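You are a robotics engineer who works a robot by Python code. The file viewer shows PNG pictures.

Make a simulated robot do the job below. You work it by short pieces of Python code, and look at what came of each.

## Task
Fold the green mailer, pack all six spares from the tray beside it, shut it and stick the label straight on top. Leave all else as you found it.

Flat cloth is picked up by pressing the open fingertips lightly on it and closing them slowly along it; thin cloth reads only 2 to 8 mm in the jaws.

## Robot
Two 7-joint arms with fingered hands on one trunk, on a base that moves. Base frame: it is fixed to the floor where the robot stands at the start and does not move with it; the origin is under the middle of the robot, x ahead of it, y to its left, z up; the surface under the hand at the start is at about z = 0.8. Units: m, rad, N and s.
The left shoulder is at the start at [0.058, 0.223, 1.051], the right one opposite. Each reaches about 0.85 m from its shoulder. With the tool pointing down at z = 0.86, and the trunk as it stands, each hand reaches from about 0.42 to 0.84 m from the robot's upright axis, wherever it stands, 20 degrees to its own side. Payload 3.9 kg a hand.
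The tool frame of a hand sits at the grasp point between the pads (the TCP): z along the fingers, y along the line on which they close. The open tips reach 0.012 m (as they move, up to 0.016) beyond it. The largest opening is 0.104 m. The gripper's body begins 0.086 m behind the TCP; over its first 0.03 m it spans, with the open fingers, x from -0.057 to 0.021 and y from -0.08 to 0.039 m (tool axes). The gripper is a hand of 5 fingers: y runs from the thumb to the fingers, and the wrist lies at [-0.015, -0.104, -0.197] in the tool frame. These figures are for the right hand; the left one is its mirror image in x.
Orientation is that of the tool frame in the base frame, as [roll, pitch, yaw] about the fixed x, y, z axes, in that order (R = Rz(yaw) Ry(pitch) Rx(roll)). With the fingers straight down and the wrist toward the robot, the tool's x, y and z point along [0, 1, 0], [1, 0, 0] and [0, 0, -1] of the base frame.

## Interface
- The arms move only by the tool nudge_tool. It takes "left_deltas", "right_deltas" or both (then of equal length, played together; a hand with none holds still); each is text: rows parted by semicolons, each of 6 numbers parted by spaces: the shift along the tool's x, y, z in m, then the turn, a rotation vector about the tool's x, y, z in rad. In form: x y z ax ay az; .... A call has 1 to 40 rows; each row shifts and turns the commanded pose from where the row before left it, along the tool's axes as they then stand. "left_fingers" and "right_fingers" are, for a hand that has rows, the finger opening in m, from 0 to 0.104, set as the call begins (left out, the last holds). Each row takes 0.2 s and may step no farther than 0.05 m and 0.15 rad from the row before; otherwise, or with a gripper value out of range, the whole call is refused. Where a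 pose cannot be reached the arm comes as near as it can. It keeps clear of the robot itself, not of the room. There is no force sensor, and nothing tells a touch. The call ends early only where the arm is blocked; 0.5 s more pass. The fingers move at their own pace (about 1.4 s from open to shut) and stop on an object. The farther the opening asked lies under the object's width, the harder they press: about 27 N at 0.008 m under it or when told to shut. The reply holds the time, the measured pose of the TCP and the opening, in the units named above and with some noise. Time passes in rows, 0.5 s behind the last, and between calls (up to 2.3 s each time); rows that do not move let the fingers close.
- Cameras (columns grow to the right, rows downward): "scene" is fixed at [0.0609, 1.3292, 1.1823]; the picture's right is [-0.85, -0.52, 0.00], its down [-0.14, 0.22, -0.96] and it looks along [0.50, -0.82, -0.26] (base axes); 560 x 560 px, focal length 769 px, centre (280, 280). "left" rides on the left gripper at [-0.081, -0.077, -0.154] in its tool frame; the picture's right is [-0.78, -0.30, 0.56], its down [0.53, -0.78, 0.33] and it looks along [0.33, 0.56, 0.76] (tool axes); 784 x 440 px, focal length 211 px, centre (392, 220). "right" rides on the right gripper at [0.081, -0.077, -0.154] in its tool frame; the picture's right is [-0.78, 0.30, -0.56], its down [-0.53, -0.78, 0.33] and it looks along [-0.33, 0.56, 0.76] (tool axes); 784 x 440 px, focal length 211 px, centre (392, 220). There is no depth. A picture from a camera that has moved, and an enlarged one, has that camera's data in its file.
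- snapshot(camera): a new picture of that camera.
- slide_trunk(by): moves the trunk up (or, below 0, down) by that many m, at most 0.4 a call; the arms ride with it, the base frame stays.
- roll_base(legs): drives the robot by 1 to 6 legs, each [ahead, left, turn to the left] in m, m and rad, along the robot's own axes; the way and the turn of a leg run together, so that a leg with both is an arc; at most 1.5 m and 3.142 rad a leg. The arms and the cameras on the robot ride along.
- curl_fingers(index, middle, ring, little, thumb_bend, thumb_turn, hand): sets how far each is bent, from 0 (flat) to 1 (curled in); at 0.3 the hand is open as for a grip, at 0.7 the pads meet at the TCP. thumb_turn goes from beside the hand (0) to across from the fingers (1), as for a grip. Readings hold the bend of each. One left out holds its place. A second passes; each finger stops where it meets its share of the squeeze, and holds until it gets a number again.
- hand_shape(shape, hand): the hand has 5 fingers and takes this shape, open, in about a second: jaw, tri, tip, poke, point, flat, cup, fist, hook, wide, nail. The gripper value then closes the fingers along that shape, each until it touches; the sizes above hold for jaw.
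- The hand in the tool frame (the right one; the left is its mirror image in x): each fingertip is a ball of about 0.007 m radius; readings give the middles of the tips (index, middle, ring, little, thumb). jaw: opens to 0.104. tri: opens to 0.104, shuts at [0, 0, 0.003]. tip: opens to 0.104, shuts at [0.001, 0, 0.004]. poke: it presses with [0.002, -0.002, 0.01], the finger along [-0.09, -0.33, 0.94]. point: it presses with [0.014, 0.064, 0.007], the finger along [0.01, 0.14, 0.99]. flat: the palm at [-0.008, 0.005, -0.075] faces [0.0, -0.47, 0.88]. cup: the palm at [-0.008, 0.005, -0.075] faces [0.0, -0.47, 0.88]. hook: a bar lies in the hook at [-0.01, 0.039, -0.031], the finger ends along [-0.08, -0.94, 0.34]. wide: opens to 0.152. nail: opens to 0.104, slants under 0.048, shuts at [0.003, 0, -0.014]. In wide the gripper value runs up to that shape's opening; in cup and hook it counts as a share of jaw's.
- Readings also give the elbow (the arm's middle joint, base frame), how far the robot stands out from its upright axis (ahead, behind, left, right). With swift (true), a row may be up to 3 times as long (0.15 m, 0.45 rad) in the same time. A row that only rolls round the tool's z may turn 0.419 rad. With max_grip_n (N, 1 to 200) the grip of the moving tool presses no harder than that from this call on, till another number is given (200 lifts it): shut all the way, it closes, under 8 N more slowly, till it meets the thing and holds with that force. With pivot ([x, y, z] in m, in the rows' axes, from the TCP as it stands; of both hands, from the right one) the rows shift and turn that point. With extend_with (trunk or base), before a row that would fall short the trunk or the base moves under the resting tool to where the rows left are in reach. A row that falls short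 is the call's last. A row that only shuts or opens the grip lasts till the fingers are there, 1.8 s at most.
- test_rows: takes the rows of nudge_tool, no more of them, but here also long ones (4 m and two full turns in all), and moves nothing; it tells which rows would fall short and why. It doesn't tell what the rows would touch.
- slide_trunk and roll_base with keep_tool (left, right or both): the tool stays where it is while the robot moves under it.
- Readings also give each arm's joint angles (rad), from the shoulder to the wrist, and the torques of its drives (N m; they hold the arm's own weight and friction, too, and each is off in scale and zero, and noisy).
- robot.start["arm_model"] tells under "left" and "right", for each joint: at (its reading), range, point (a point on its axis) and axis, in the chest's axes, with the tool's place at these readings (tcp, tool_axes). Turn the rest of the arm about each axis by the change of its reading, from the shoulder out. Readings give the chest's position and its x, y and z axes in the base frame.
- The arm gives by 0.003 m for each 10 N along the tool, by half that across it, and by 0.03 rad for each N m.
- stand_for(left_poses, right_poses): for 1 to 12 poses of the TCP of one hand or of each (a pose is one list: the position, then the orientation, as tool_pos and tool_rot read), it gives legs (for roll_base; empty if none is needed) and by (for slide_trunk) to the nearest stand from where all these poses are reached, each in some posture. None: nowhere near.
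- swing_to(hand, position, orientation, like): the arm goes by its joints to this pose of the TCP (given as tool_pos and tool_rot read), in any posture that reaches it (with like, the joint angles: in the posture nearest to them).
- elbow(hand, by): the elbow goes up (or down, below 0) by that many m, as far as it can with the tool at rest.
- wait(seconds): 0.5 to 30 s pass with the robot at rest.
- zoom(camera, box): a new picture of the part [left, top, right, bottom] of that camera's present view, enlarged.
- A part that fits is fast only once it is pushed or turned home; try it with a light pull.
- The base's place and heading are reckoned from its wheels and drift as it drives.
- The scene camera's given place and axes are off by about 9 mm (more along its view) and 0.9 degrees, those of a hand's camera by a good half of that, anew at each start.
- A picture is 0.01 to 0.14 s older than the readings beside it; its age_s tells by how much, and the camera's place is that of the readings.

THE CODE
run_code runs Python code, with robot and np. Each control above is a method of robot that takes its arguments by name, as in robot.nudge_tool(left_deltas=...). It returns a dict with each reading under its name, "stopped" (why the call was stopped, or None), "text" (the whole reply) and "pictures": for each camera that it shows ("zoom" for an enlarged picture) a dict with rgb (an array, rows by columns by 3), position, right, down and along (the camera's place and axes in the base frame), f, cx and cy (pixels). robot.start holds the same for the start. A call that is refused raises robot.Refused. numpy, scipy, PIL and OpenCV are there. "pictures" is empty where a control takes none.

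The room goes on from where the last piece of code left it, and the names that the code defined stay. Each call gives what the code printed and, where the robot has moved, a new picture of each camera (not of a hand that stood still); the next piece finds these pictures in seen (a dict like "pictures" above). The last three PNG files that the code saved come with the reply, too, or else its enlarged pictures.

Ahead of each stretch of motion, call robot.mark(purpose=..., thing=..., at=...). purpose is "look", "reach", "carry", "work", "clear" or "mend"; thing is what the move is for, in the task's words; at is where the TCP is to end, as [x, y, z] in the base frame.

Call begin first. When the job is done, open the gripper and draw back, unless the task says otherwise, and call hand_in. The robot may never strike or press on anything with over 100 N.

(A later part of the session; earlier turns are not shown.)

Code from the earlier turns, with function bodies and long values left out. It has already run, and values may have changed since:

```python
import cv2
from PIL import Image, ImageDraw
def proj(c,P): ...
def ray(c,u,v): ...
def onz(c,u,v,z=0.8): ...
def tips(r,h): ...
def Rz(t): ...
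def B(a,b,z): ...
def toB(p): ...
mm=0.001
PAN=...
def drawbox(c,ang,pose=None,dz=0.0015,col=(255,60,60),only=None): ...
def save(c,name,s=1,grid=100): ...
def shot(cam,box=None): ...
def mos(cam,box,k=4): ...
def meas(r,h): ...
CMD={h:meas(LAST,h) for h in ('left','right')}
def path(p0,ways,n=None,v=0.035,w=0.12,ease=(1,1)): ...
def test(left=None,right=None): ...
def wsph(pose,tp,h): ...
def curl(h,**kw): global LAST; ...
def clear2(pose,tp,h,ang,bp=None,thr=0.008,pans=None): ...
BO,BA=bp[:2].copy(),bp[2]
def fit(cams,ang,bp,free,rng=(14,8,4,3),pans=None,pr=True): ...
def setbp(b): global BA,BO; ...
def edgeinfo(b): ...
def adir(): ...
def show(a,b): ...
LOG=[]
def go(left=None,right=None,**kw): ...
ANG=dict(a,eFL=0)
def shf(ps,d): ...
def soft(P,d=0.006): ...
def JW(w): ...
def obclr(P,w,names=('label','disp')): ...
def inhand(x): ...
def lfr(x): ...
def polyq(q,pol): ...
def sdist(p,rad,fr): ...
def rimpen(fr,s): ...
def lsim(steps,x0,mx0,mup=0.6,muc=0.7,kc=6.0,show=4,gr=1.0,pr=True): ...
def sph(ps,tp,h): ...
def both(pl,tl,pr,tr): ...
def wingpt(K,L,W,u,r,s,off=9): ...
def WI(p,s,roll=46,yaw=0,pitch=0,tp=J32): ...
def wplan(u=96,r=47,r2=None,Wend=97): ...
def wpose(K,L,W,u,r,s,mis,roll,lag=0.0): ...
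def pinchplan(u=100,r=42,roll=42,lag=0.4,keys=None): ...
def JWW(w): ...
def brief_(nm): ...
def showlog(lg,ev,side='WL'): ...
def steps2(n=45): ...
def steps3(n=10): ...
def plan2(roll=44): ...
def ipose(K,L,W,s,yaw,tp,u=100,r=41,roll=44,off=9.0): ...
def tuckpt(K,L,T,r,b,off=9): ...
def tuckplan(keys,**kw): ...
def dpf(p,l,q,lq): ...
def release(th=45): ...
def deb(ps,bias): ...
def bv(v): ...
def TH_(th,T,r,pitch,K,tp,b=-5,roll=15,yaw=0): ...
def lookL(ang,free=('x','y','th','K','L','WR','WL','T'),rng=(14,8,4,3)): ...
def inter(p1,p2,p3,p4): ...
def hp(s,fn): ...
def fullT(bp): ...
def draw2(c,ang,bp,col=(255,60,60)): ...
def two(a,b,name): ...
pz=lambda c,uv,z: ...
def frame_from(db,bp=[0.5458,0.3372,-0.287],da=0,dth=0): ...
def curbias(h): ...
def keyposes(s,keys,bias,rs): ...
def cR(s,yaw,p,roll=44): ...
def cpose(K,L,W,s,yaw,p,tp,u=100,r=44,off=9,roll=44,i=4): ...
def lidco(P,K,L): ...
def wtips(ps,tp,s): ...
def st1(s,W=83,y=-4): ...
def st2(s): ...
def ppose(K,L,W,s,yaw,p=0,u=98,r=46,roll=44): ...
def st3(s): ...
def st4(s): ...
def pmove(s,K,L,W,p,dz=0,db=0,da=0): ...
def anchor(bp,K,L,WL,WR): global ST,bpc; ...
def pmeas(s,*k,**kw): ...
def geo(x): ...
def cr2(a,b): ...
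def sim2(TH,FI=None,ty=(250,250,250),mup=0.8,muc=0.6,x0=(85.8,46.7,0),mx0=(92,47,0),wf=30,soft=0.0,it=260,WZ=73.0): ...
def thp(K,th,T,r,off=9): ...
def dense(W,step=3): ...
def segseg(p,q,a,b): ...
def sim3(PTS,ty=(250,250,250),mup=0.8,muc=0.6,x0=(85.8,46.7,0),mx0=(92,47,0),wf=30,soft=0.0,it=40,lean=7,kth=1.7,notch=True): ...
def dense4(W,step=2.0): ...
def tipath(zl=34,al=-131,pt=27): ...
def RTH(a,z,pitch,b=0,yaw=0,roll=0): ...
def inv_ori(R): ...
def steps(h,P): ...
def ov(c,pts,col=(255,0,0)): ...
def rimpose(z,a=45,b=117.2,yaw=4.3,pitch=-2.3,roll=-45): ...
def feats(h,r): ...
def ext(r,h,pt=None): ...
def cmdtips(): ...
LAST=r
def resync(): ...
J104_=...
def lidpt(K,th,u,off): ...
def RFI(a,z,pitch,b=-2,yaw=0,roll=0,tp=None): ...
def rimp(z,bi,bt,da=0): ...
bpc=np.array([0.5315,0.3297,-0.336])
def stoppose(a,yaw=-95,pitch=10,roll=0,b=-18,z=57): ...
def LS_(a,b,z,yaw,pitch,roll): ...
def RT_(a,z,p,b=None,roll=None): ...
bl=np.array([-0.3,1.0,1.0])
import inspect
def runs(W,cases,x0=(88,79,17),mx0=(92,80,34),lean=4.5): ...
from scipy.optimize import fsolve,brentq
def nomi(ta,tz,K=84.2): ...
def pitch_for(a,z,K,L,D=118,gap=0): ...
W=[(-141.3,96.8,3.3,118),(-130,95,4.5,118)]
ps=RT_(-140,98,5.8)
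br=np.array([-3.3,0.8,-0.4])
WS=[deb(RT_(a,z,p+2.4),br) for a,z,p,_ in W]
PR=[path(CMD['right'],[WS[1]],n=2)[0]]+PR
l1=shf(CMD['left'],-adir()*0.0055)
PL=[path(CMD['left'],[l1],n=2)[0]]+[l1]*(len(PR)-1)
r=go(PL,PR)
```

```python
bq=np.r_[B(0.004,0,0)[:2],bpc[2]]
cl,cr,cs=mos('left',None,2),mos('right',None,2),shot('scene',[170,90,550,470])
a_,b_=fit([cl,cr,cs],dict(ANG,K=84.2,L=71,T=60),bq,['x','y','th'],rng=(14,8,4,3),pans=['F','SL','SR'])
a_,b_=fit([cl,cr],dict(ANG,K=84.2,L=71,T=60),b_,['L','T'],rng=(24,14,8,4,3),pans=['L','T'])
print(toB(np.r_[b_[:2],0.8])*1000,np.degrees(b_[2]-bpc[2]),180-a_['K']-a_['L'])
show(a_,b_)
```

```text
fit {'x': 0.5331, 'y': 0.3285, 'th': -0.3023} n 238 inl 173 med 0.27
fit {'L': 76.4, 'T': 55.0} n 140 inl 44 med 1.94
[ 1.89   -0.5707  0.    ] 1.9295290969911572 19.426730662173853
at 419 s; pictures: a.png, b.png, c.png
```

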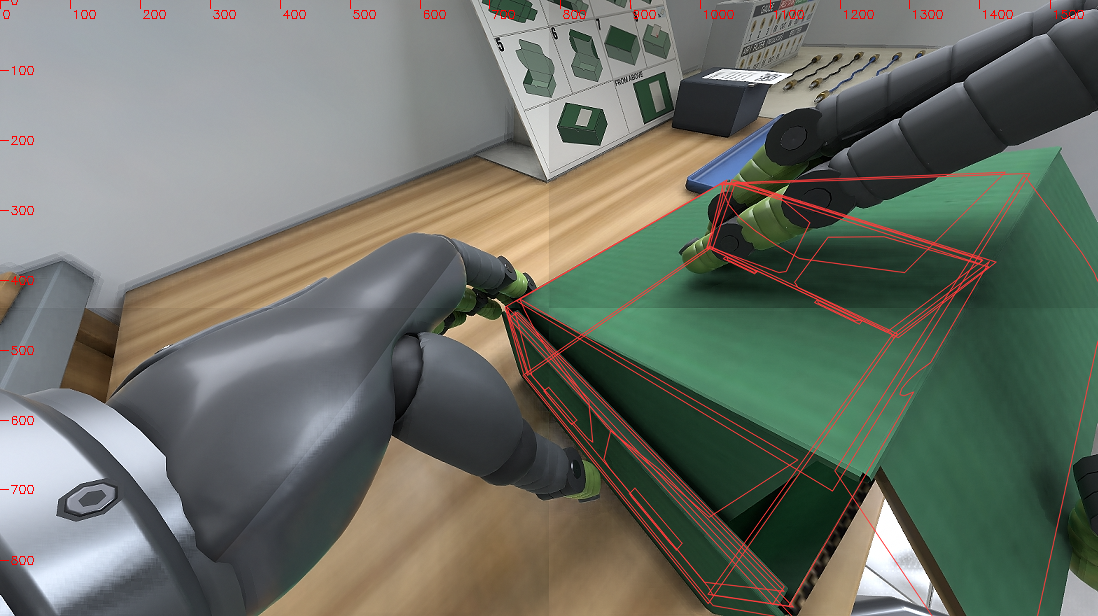

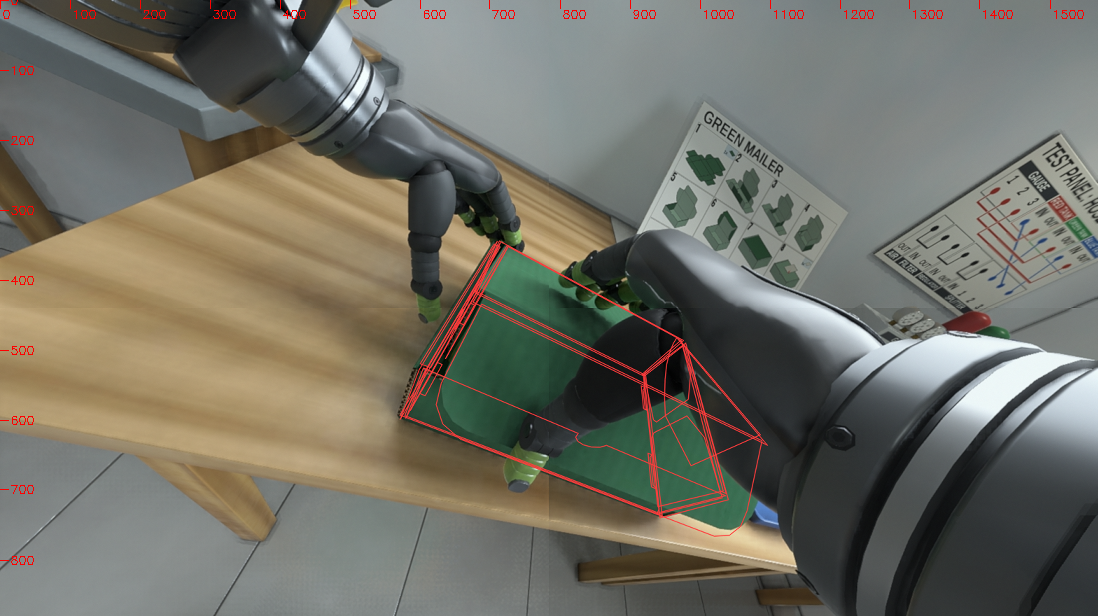

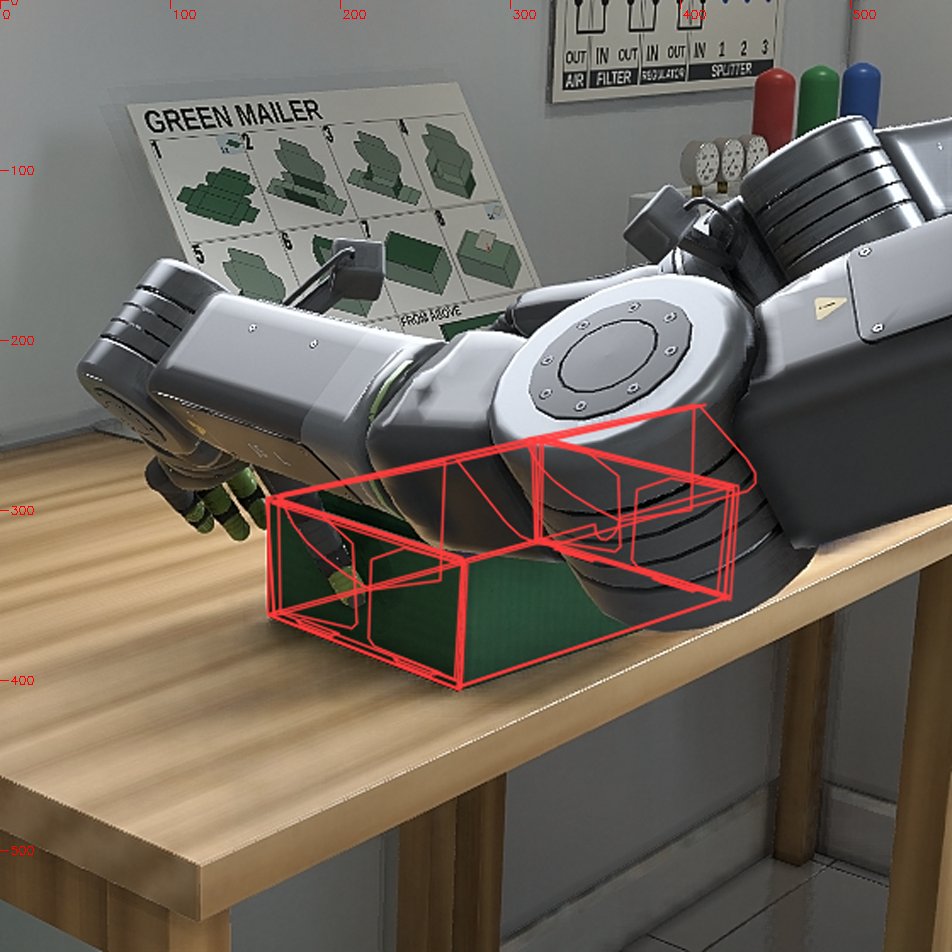

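```python
bq=b_.copy()
zl=shot('left',[540,80,784,440]);zr=shot('right',[280,160,560,380])
save(zl,'a.png',1.5);save(zr,'b.png',1.5)
print(zl['rgb'].shape,zr['rgb'].shape)
```

```text
(440, 784, 3) (440, 784, 3)
at 421 s; pictures: a.png, b.png
```

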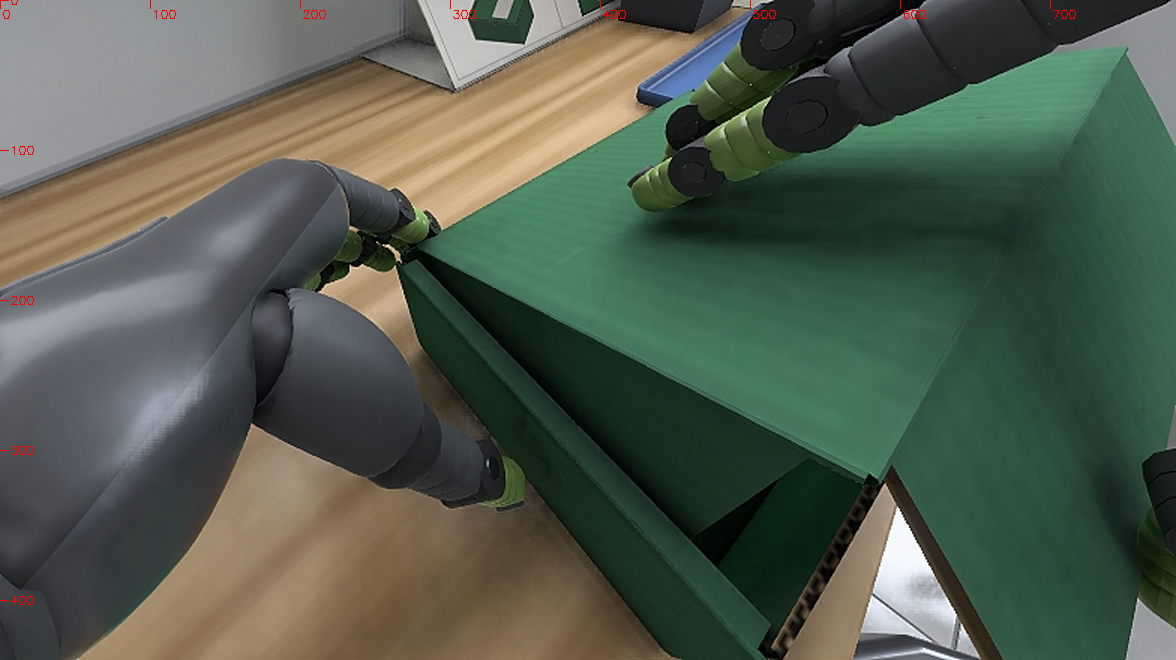

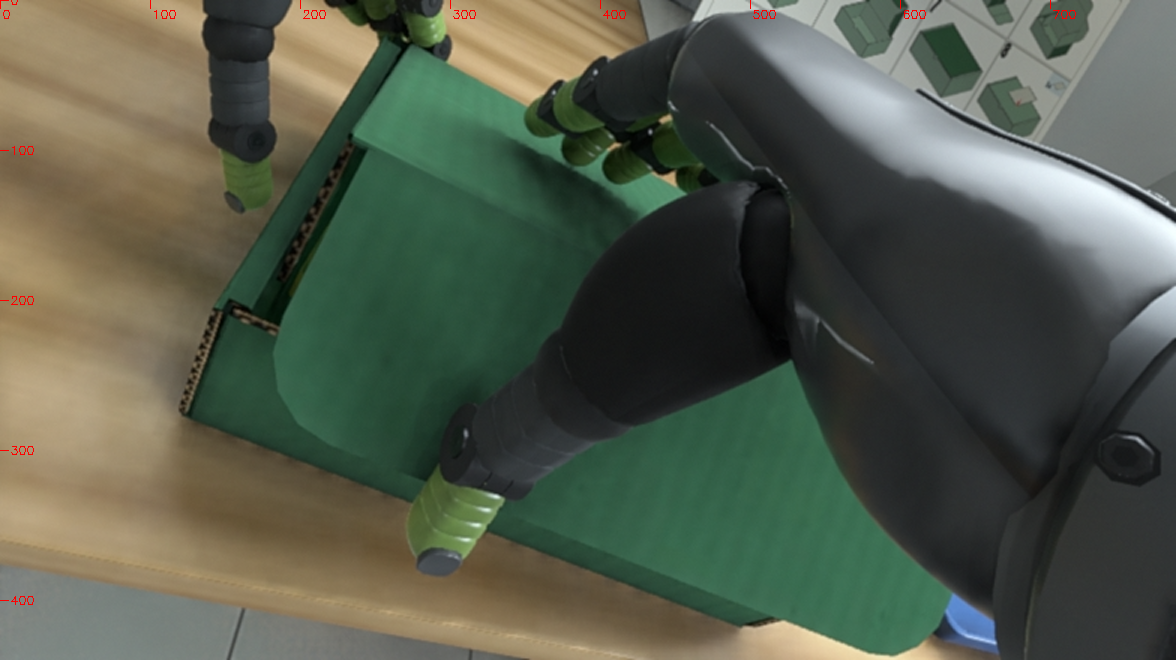

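```python
from scipy.optimize import least_squares
def Wb(bp,a,b,z): return np.r_[bp[:2],0.8]+Rz(bp[2])@np.array([a,b,0])*mm+np.array([0,0,z*mm])
def ppt(x,bp,pan,u,b,off=1.5):
    H,eu,C,et,no,nl=geo(np.radians(x));q=H+u*eu+off*nl if pan=='L' else C+u*et+off*no
    return Wb(bp,q[0],b,q[1])
def pfit(pts,lines,x0,bp,free=(0,1,2),w0=0.3):
    def res(v):
        x=np.array(x0,float);x[list(free)]=v;o=[]
        for c,u,w,pan,uu,b in pts:
            P=ppt(x,bp,pan,uu,b);d=ray(c,u,w);d=np.array(d[1] if isinstance(d,tuple) else d);d/=np.linalg.norm(d);e=P-c['position'];o+=list((e-(e@d)*d)*1000)
        for c,u,w,pan,p1,p2 in lines:
            A,Bq=ppt(x,bp,pan,*p1),ppt(x,bp,pan,*p2);d=ray(c,u,w);d=np.array(d[1] if isinstance(d,tuple) else d);n=np.cross(d,Bq-A);n/=np.linalg.norm(n);o.append((A-c['position'])@n*1000)
        return np.r_[o,w0*(x[0]-x0[0])]
    s=least_squares(res,np.array(x0,float)[list(free)]);x=np.array(x0,float);x[list(free)]=s.x
    H,eu,C,et,no,nl=geo(np.radians(x));print('KLT',x.round(1),'th',round(180-x[0]-x[1],1),'C',C.round(1),'tip',(C+65*et).round(1),'res',s.fun.round(1));return x
pts=[(zl,587,317,'L',149.5,107),(zl,752,31,'L',149.5,-107),(zr,238,94,'L',149.5,107),(zl,281,165,'L',0,107),(zr,275,30,'L',0,107)]
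tipl=((65,-82),(65,82));side=((0,102.5),(44,102.5))
lines=[(zl,668,439,'T',*side),(zl,752,439,'T',*tipl),(zl,781,280,'T',*tipl),(zr,530,416,'T',*tipl),(zr,590,436,'T',*tipl),(zr,240,300,'T',*tipl),(zr,350,345,'T',*tipl)]
xs=pfit(pts,lines,(84.2,71,60),bq)
```

```text
KLT [88.  68.8 65.6] th 23.3 C [-58.5 131.2] tip [-106.6   87.4] res [-0.3 -0.1  0.2  0.6 -0.5  0.9  1.5  0.3  1.5  1.3  0.7  0.5  0.  -1.   0.5 -0.6  0.8  0.7 -0.5 -1.7 -1.3 -0.7  1.1]
at 421 s; pictures: none, as the robot has not moved
```

```python
tr=tips(LAST,'right')
print(LAST['right_fingertips'],LAST['right_bend'])
for c in(zl,zr): print(np.round([proj(c,p) for p in tr],1))
def drawLT(c,x,bp,name,s=1.5,extra=None):
    im=np.ascontiguousarray(c['rgb'].copy());im=cv2.resize(im,None,fx=s,fy=s,interpolation=cv2.INTER_CUBIC)
    Lp=[(0,107),(149.5,107),(149.5,-107),(0,-107),(0,107)];Tp=[(p[0]-296.5,p[1]) for p in PAN['T'][2]]
    for pan,pl in(('L',Lp),('T',Tp)):
        q=[np.array(proj(c,ppt(x,bp,pan,*p))).ravel()[:2]*s for p in pl]
        for a,b in zip(q,q[1:]): cv2.line(im,tuple(np.int32(a)),tuple(np.int32(b)),(255,60,60),1,cv2.LINE_AA)
    if extra is not None:
        for p in extra: cv2.circle(im,tuple(np.int32(np.array(proj(c,p)).ravel()[:2]*s)),4,(255,255,0),1)
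    Image.fromarray(im).save(name)
import cv2
from PIL import Image
drawLT(zl,xs,bq,'a.png',extra=tr);drawLT(zr,xs,bq,'b.png',extra=tr)
```

```text
[[0.007, 0.0587, 0.0024], [-0.0112, 0.0591, 0.0048], [-0.0266, 0.0603, -0.0003], [-0.0431, 0.0585, -0.0191], [0.0006, -0.0581, 0.0012]] [0.3, 0.3, 0.3, 0.3, 0.0, 0.98]
[[441.1 126.1]
 [455.5 119. ]
 [474.4 102.7]
 [520.1  67.8]
 [744.2 366.4]]
[[365.6  79.2]
 [388.9 100. ]
 [416.9 110.8]
 [465.2 118. ]
 [297.6 323.2]]
at 421 s; pictures: a.png, b.png
```

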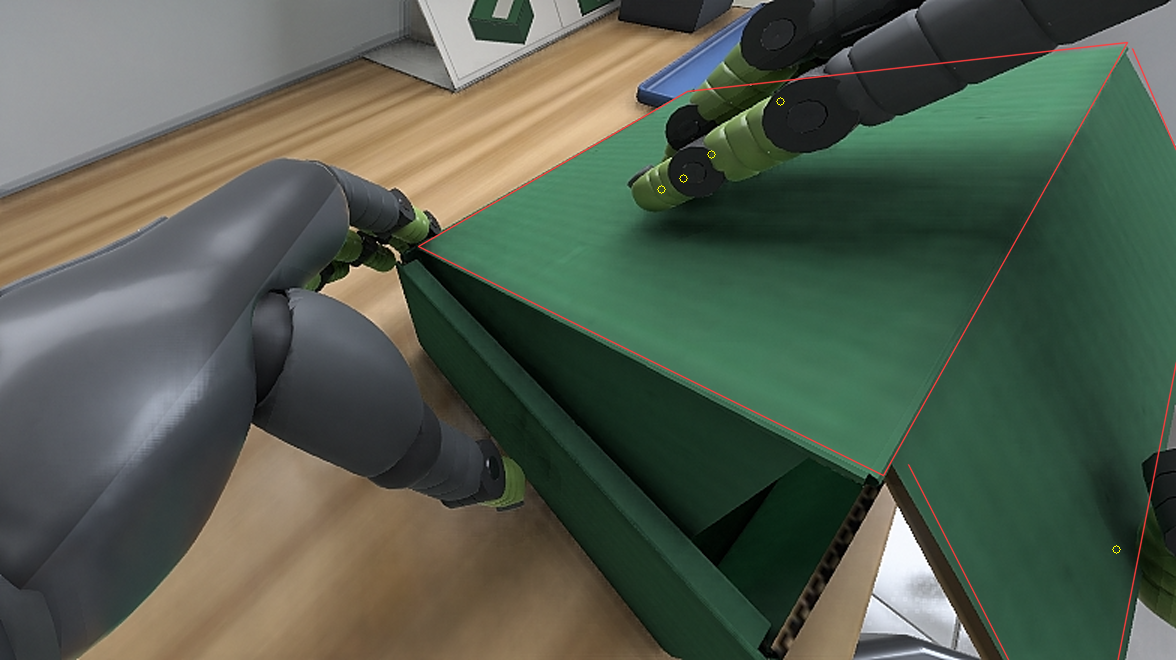

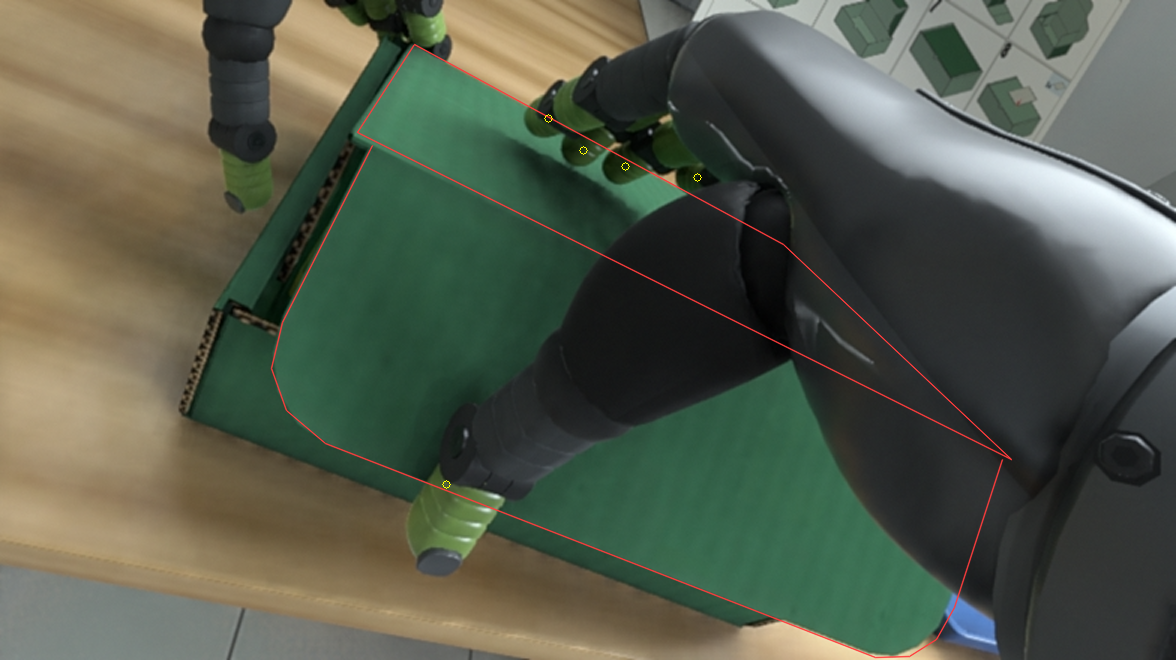

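```python
d=ray(zr,296,357);d=np.array(d[1] if isinstance(d,tuple) else d);d/=np.linalg.norm(d)
for t in (0.165,0.17,0.175,0.18): 
    P=zr['position']+t*d;print((toB(P)*1000).round(1),np.round(proj(zl,P),1))
print(np.linalg.norm(tr[4]-zr['position']))
old=bpc.copy();setbp(bq);print(bpc,BA)
print((np.array([toB(x) for x in wtips(CMD['right'],J104_,-1)])*1000).round(1), inv_ori(CMD['right'][1]))
for a,z,ta,tz in[(-90,85,-90,85),(-78,85,-76,84),(-68,85,-65,84)]:
    K,L,T=nomi(ta,tz,87.5);print(a,round(L,1),round(T,1),round(180-K-L,1),round(pitch_for(a,z,K,L),1))
```

```text
[-116.2   44.6   87.1] [803.3 397.2]
[-114.5   43.1   82.7] [775.5 387.9]
[-112.8   41.6   78.2] [750.7 379.7]
[-111.    40.    73.8] [728.7 372.3]
0.16814907973621965
[ 0.5315  0.3297 -0.336 ] -0.3023233642444713
[[   9.1   53.6  119.9]
 [  11.2   36.8  116.4]
 [  11.4   19.6  116.7]
 [   3.7    1.4  131.1]
 [-101.9   51.2   86.4]] [-1.9295 16.9    12.    ]
-90 65.8 83.3 26.7 11.7
-78 63.7 96.8 28.8 9.6
-68 62.4 106.7 30.1 7.2
at 421 s; pictures: none, as the robot has not moved
```

```python
bpc=bq.copy();ANG.update(K=88,L=68.8,T=65.6)
br=np.array([-3.6,0.2,-0.3])
pe=deb(RTH(-66,86,20,b=51,yaw=-1.5,roll=12),br)
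PR=path(CMD['right'],[pe],n=6)
t_=test(None,PR)
robot.mark(purpose='work',thing="fold the mailer's tuck flap in over the front wall",at=[float(x) for x in pe[0]])
r=go(None,PR)
for h in('left','right'): print(h,ext(r,h))
zl=shot('left',[540,80,784,440]);zr=shot('right',[280,160,560,380])
save(zl,'a.png',1.5);save(zr,'b.png',1.5)
```

```text
every row is in reach
right fingertips at the last pose, as now bent (base frame): [[0.594, 0.368, 0.925], [0.59, 0.351, 0.92], [0.586, 0.335, 0.921], [0.573, 0.319, 0.935], [0.476, 0.398, 0.887]]
t 425.1 stopped None
left B [ 43.5 113.4  52. ] err mm [1.7 0.4 1.8] rot [-0.009  0.     0.001] w 0.0941 q [ 1.15  0.31 -0.95  0.81  1.74 -0.96 -0.36] el [0.3  0.71 1.01]
   bend [0.37, 0.3, 0.3, 0.31, 0.35, 0.97] tipsB [[85.7, 89.1, 58.5], [102.6, 99.1, 51.1], [107.6, 113.2, 45.0], [112.8, 136.7, 53.1], [-11.4, 133.7, 42.5]]
right B [-10.5  49.6 104.3] err mm [-2.8  0.6 -3.8] rot [ 0.02  -0.01  -0.008] w 0.097 q [ 1.38  0.33 -1.56  1.73  0.33 -1.48  1.77] el [0.28 0.09 1.07]
   bend [0.3, 0.3, 0.3, 0.3, 0.37, 0.97] tipsB [[45.4, 56.1, 122.4], [47.5, 38.7, 117.0], [47.7, 22.6, 119.3], [40.8, 2.9, 133.1], [-72.2, 50.4, 83.7]]
EXTRA ["right joints allow a turn about the tool's z of: [1.745, -1.571]"]
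left (array([3.9, 0.8, 1. ]), array([-1.77, -0.77, -0.29,  0.48, -0.18, -0.98, -0.11]))
right (array([-2.7, -0.4,  0.2]), array([ 1.25,  0.5 ,  0.24, -1.49, -0.16, -0.05, -0.08]))
at 426 s; pictures: scene, right, a.png, b.png
```

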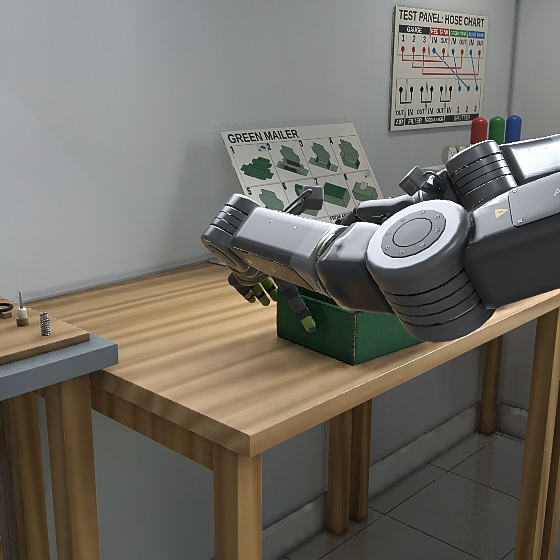

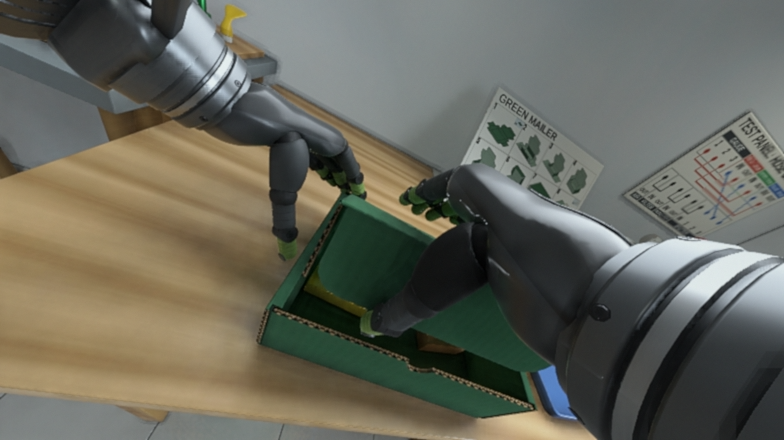

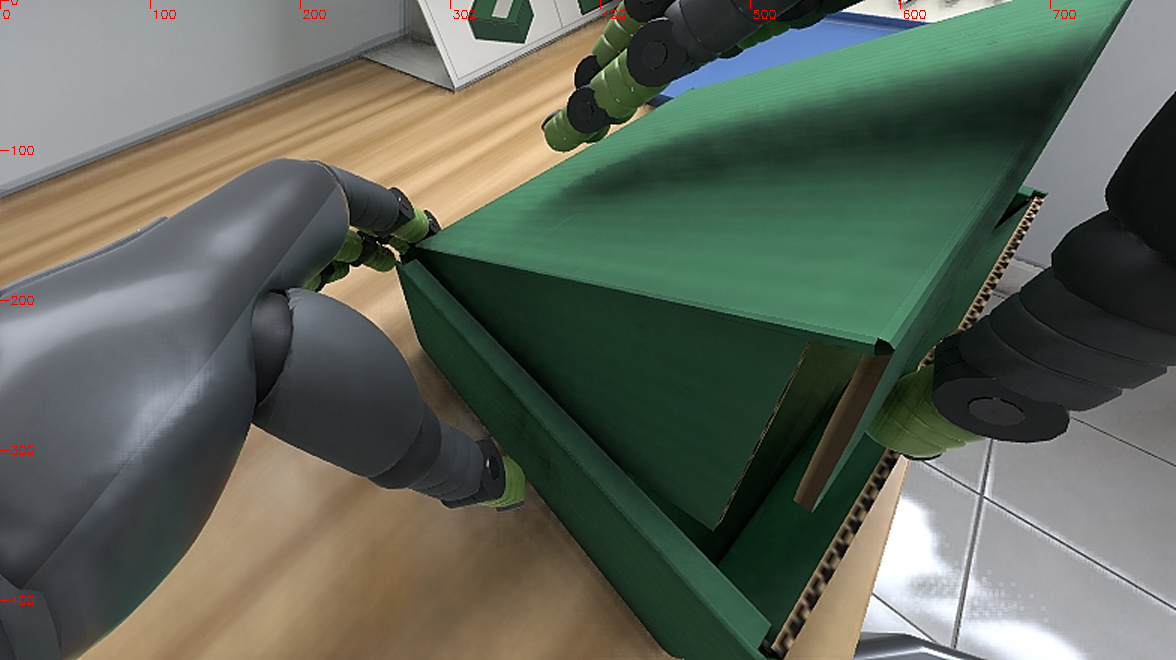

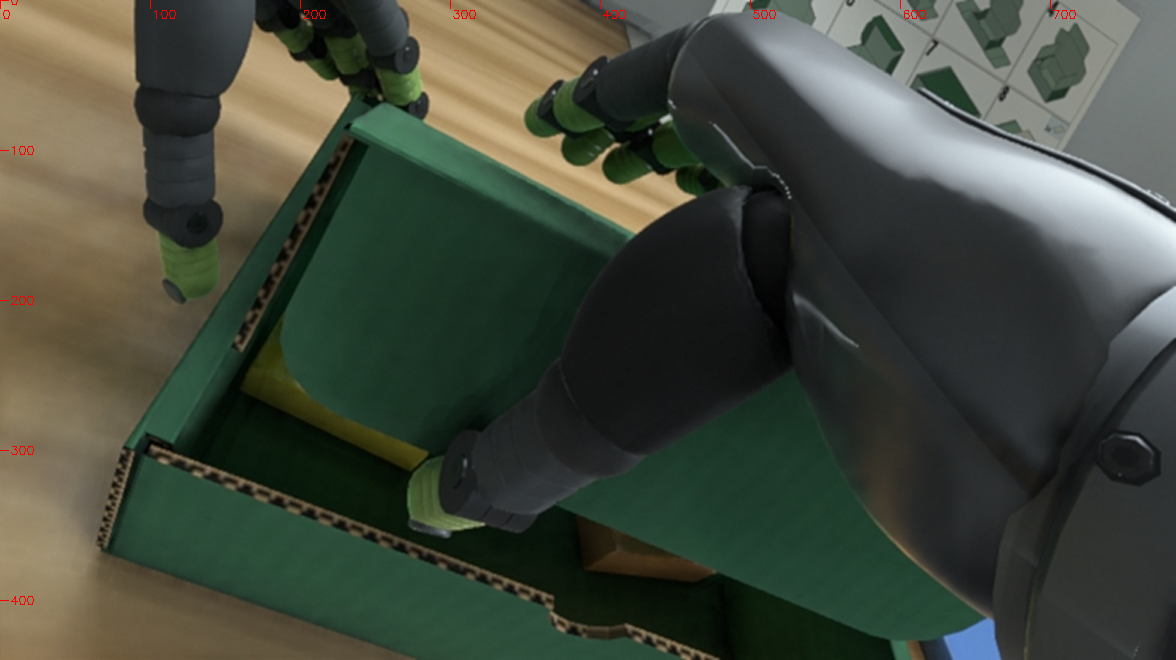

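```python
cl,cr,cs=mos('left',None,2),mos('right',None,2),shot('scene',[170,90,550,470])
a_,b_=fit([cl,cr,cs],dict(ANG,K=88,L=62,T=105),bpc,['x','y','th'],rng=(14,8,4,3),pans=['F','SL','SR'])
print(toB(np.r_[b_[:2],0.8])*1000,np.degrees(b_[2]-bpc[2]))
pts=[(zl,592,229,'L',149.5,107),(zr,238,85,'L',149.5,107),(zl,281,165,'L',0,107),(zr,257,69,'L',0,107)]
lines=[(zl,745,20,'L',(149.5,107),(149.5,-107)),(zr,250,291,'T',*tipl),(zr,420,355,'T',*tipl),(zr,590,424,'T',*tipl),(zr,192,205,'T',*side),(zl,560,300,'T',*side)]
xs=pfit(pts,lines,(88,62,105),b_)
tr=tips(LAST,'right')
drawLT(zl,xs,b_,'a.png',extra=tr);drawLT(zr,xs,b_,'b.png',extra=tr)
save(drawbox(cr,dict(ANG,K=xs[0],L=xs[1],T=xs[2]),b_),'c.png',0.8)
```

```text
fit {'x': 0.5329, 'y': 0.3286, 'th': -0.3029} n 342 inl 268 med 0.33
[-0.1892  0.0033  0.    ] -0.035275347538771734
KLT [ 88.7  58.4 111.2] th 32.9 C [-47.7 153.4] tip [-60.9  89.7] res [-1.1 -0.3  1.  -0.3  0.5 -0.5  1.   0.7  0.3 -0.4 -0.9 -0.3 -1.1  1.5 -0.4 -0.9 -0.5 -0.4  0.2]
at 429 s; pictures: a.png, b.png, c.png
```

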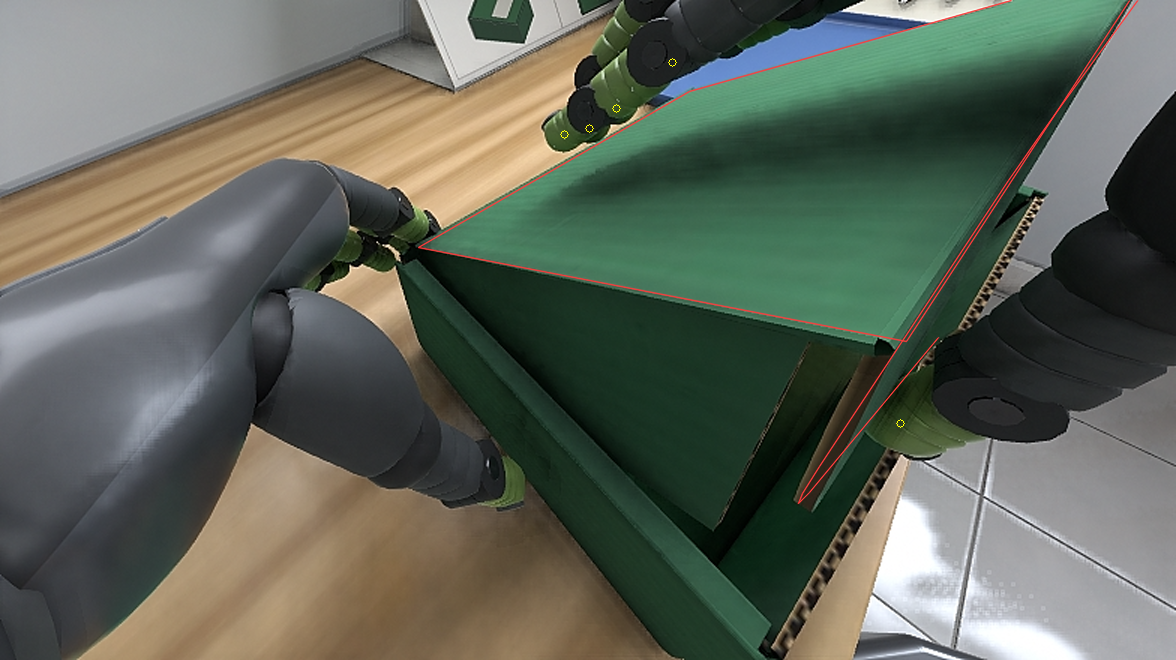

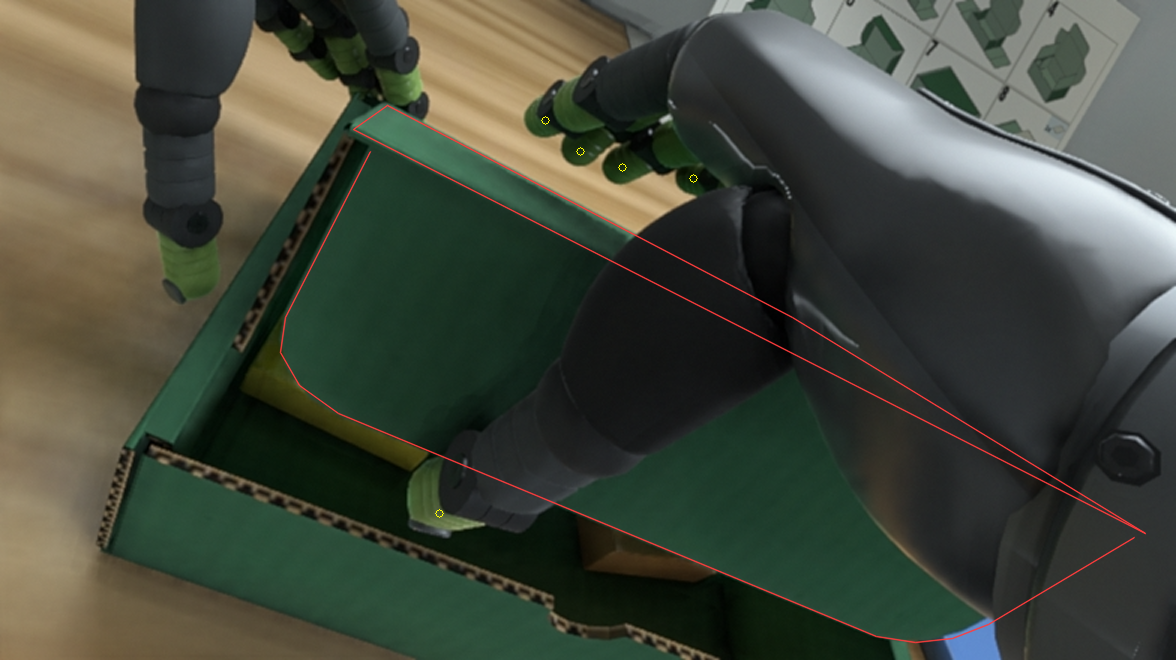

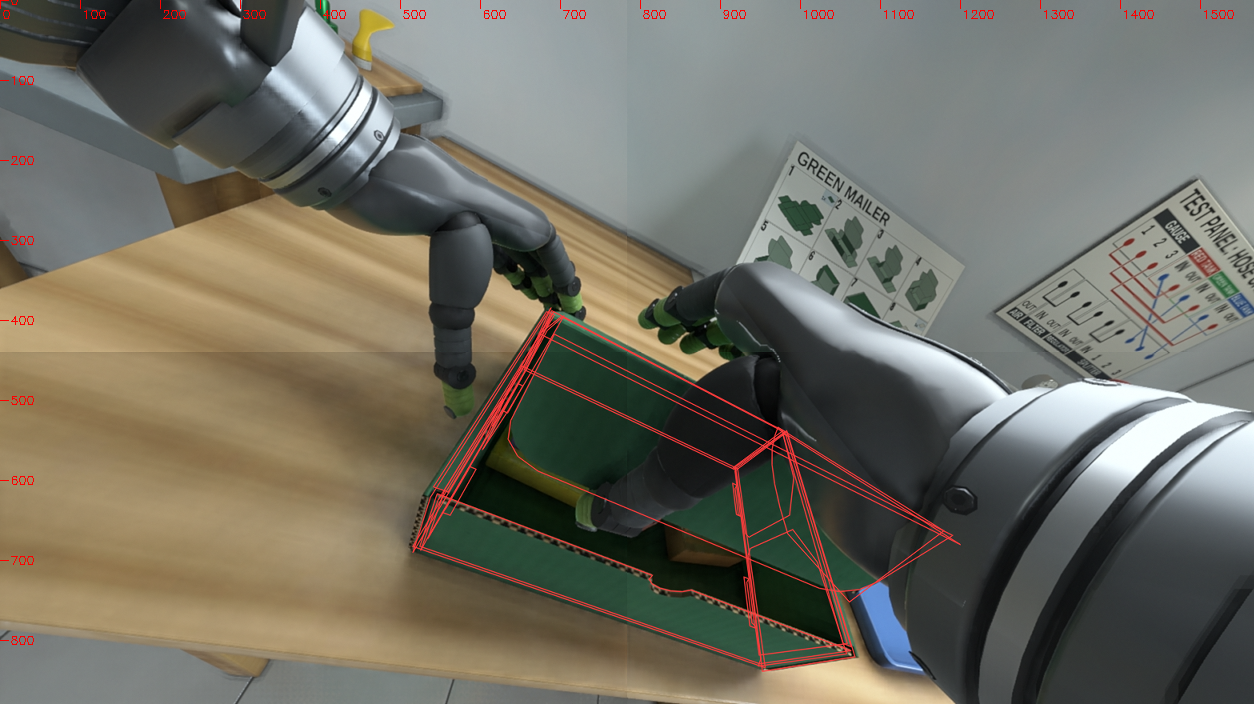

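```python
ANG.update(K=88.7,L=58.4,T=111)
pm=meas(LAST,'right') if True else None
print(type(pm))
for w in(0.104,0.08,0.06,0.04,0.03,0.02,0.01,0.0):
    tp=JWW(w);Q=np.array([toB(x) for x in wtips(pm,tp,-1)])*1000
    H=geo(np.radians([88.7,0,0]))[0]
    ths=[np.degrees(np.arctan2(q[2]-H[1],H[0]-q[0])-np.arcsin(8.7/np.hypot(q[2]-H[1],H[0]-q[0]))) for q in Q[:4]]
    th=min(ths);C=geo(np.radians([88.7,180-88.7-th,0]))[2]
    print(w,round(0.7-0.4*w/0.104,2),Q[1].round(1),np.round(ths,1),C.round(1),tp[1])
for e in LOG:
    if 'right_bend' in e and e['right_bend'][0]>0.45 and abs(e['right_bend'][0]-e['right_bend'][1])<0.03: last_=e;print(e['right_bend'],e['right_fingertips'][1]) if np.random.rand()<0.15 else None
```

```text
<class 'tuple'>
0.104 0.3 [ 46.8  38.5 117.4] [47.7 46.4 47.2 50.4] [-25.3 180.4] [-0.0113  0.0586  0.0041]
0.08 0.39 [ 35.5  38.7 113.6] [37.8 35.9 36.8 42.1] [-43.2 159.8] [-0.0112  0.0467  0.0041]
0.06 0.47 [ 26.1  38.9 110.4] [30.8 28.7 29.6 35.7] [-53.3 143.9] [-0.0112  0.0368  0.0041]
0.04 0.55 [ 16.7  39.1 107.2] [24.8 22.7 23.6 29.9] [-60.  129.9] [-0.0111  0.0268  0.004 ]
0.03 0.58 [ 12.   39.2 105.6] [22.2 20.1 21.  27.2] [-62.4 123.7] [-0.0111  0.0219  0.004 ]
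0.02 0.62 [  7.3  39.3 104. ] [19.9 17.8 18.7 24.7] [-64.4 118. ] [-0.0111  0.0169  0.004 ]
0.01 0.66 [  2.6  39.4 102.4] [17.7 15.7 16.5 22.3] [-66.  112.7] [-0.011  0.012  0.004]
0.0 0.7 [ -2.1  39.4 100.8] [15.7 13.8 14.6 20.1] [-67.3 107.9] [-0.011  0.007  0.004]
[0.56, 0.59, 0.59, 0.59, 0.58, 1.0] [-0.0114, 0.0209, 0.0041]
[0.6, 0.59, 0.59, 0.59, 0.59, 1.0] [-0.0114, 0.0209, 0.0041]
[0.56, 0.56, 0.56, 0.56, 0.56, 1.0] [-0.011, 0.0245, 0.0034]
[0.58, 0.58, 0.59, 0.58, 0.58, 1.0] [-0.0115, 0.0214, 0.0036]
[0.54, 0.54, 0.55, 0.59, 0.54, 1.0] [-0.0119, 0.0276, 0.0036]
[0.58, 0.58, 0.65, 0.64, 0.57, 1.0] [-0.011, 0.0212, 0.0054]
[0.61, 0.61, 0.62, 0.66, 0.61, 1.0] [-0.0102, 0.0188, 0.0041]
at 429 s; pictures: none, as the robot has not moved
```

```python
for nm,uv in(('yellow',(163,257)),('yellow2',(275,312)),('brown',(392,378)),('brown2',(465,388))):
    print(nm,[ (toB(onz(zr,uv[0],uv[1],0.8+z))*1000).round(0) for z in(0.003,0.02,0.035)])
robot.mark(purpose='work',thing="push the mailer's lid down with the tuck inside",at=[float(x) for x in CMD['right'][0]])
r=curl('right',index=0.62,middle=0.62,ring=0.62,little=0.62)
for h in('left','right'): print(h,ext(r,h),(np.array([toB(p) for p in tips(r,h)])*1000).round(1))
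zl=shot('left',[540,80,784,440]);zr=shot('right',[280,160,560,380])
save(zl,'a.png',1.5);save(zr,'b.png',1.5)
```

```text
yellow [array([-18., 105.,   3.]), array([-27., 105.,  20.]), array([-35., 105.,  35.])]
yellow2 [array([-23.,  37.,   3.]), array([-31.,  42.,  20.]), array([-39.,  46.,  35.])]
brown [array([-33., -41.,   3.]), array([-41., -31.,  20.]), array([-48., -21.,  35.])]
brown2 [array([-22., -95.,   3.]), array([-31., -80.,  20.]), array([-39., -67.,  35.])]
right None [[0.0063, 0.0204, 0.0058], [-0.0108, 0.0259, 0.0046], [-0.0288, 0.0244, 0.0025], [-0.0439, 0.0252, -0.0104], [0.0006, -0.0569, 0.0024]] [0.57, 0.56, 0.57, 0.57, 0.37, 0.98] 0.0636
left (array([-0.2,  0.2, -1.4]), array([ 1.13, -0.65,  0.99,  0.25,  0.03,  0.02,  0.01])) [[ 91.2  87.2  58. ]
 [100.7  98.5  48.5]
 [105.6 112.5  42.4]
 [111.1 136.   50.5]
 [-13.2 133.6  40.6]]
right (array([6.3, 0.4, 8.4]), array([-5.51, -1.48, -3.82,  1.18,  2.54,  0.11,  0.24])) [[ 15.1  56.3 115.1]
 [ 20.7  39.1 115. ]
 [ 19.5  21.1 113.1]
 [ 16.5   3.8 122.5]
 [-58.   51.3  89.7]]
at 431 s; pictures: scene, right, a.png, b.png
```

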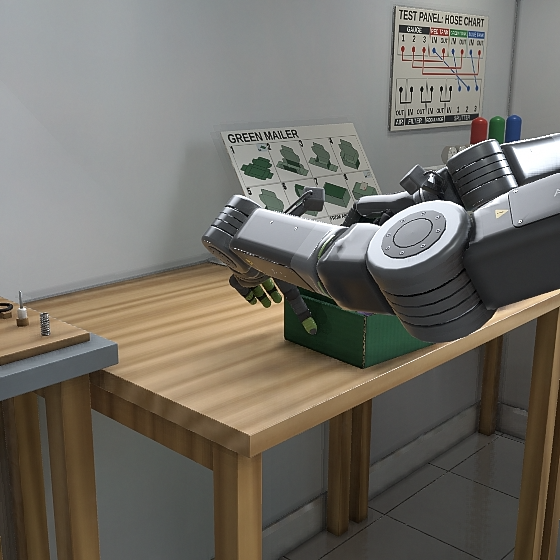

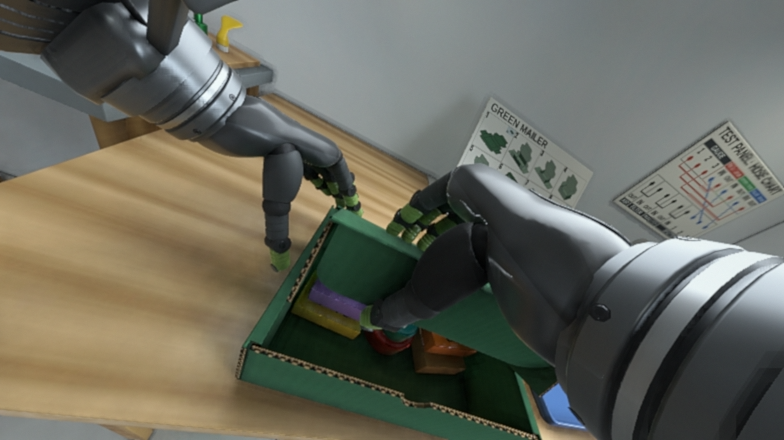

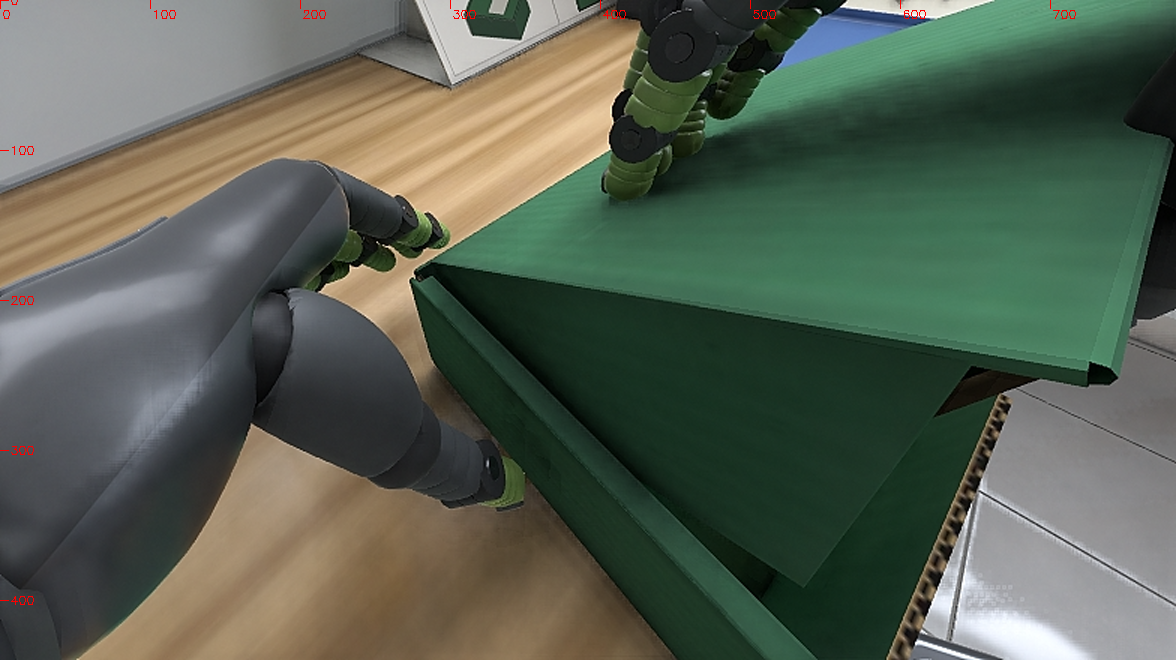

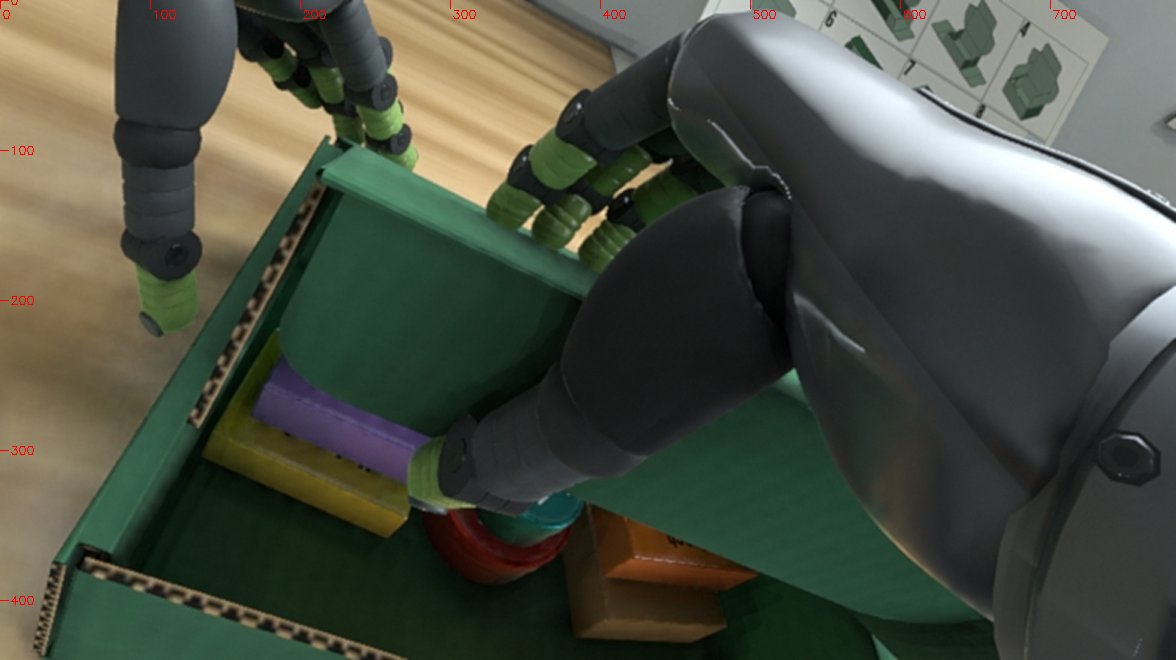

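```python
cl,cr,cs=mos('left',None,2),mos('right',None,2),shot('scene',[170,90,550,470])
a_,b_=fit([cl,cr,cs],dict(ANG,K=88,L=62,T=130),np.r_[B(-0.013,0,0)[:2],bpc[2]-0.03],['x','y','th'],rng=(24,14,8,4,3),pans=['F','SL','SR'])
print(toB(np.r_[b_[:2],0.8])*1000,np.degrees(b_[2]-bpc[2]));edgeinfo(b_)
pts=[(zl,742,244,'L',149.5,107),(zr,215,117,'L',149.5,107),(zl,290,174,'L',0,107),(zr,237,95,'L',0,107)]
lines=[(zl,778,100,'L',(149.5,107),(149.5,-107)),(zr,250,277,'T',*tipl),(zr,420,345,'T',*tipl),(zr,560,402,'T',*tipl),(zr,190,205,'T',*side),(zl,630,274,'T',*side)]
xs=pfit(pts,lines,(88,62,130),b_)
tr=tips(LAST,'right')
drawLT(zl,xs,b_,'a.png',extra=tr);drawLT(zr,xs,b_,'b.png',extra=tr)
save(drawbox(cr,dict(ANG,K=xs[0],L=xs[1],T=xs[2]),b_),'c.png',0.8)
```

```text
fit {'x': 0.5178, 'y': 0.3318, 'th': -0.2947} n 304 inl 214 med 0.64
[-15.5435  -1.3815   0.    ] 0.4361096562965975
centre depth 97.8 lateral -360.1 turn vs table -5.0
KLT [ 87.2  57.2 130.4] th 35.6 C [-41.9 159. ] tip [-36.4  94.3] res [ 0.4  0.9 -1.4  0.9 -0.8  1.2 -0.4  1.1 -1.  -0.7 -2.3 -0.2 -0.6  0.4  0.   0.  -0.9 -1.6 -0.2]
at 434 s; pictures: a.png, b.png, c.png
```

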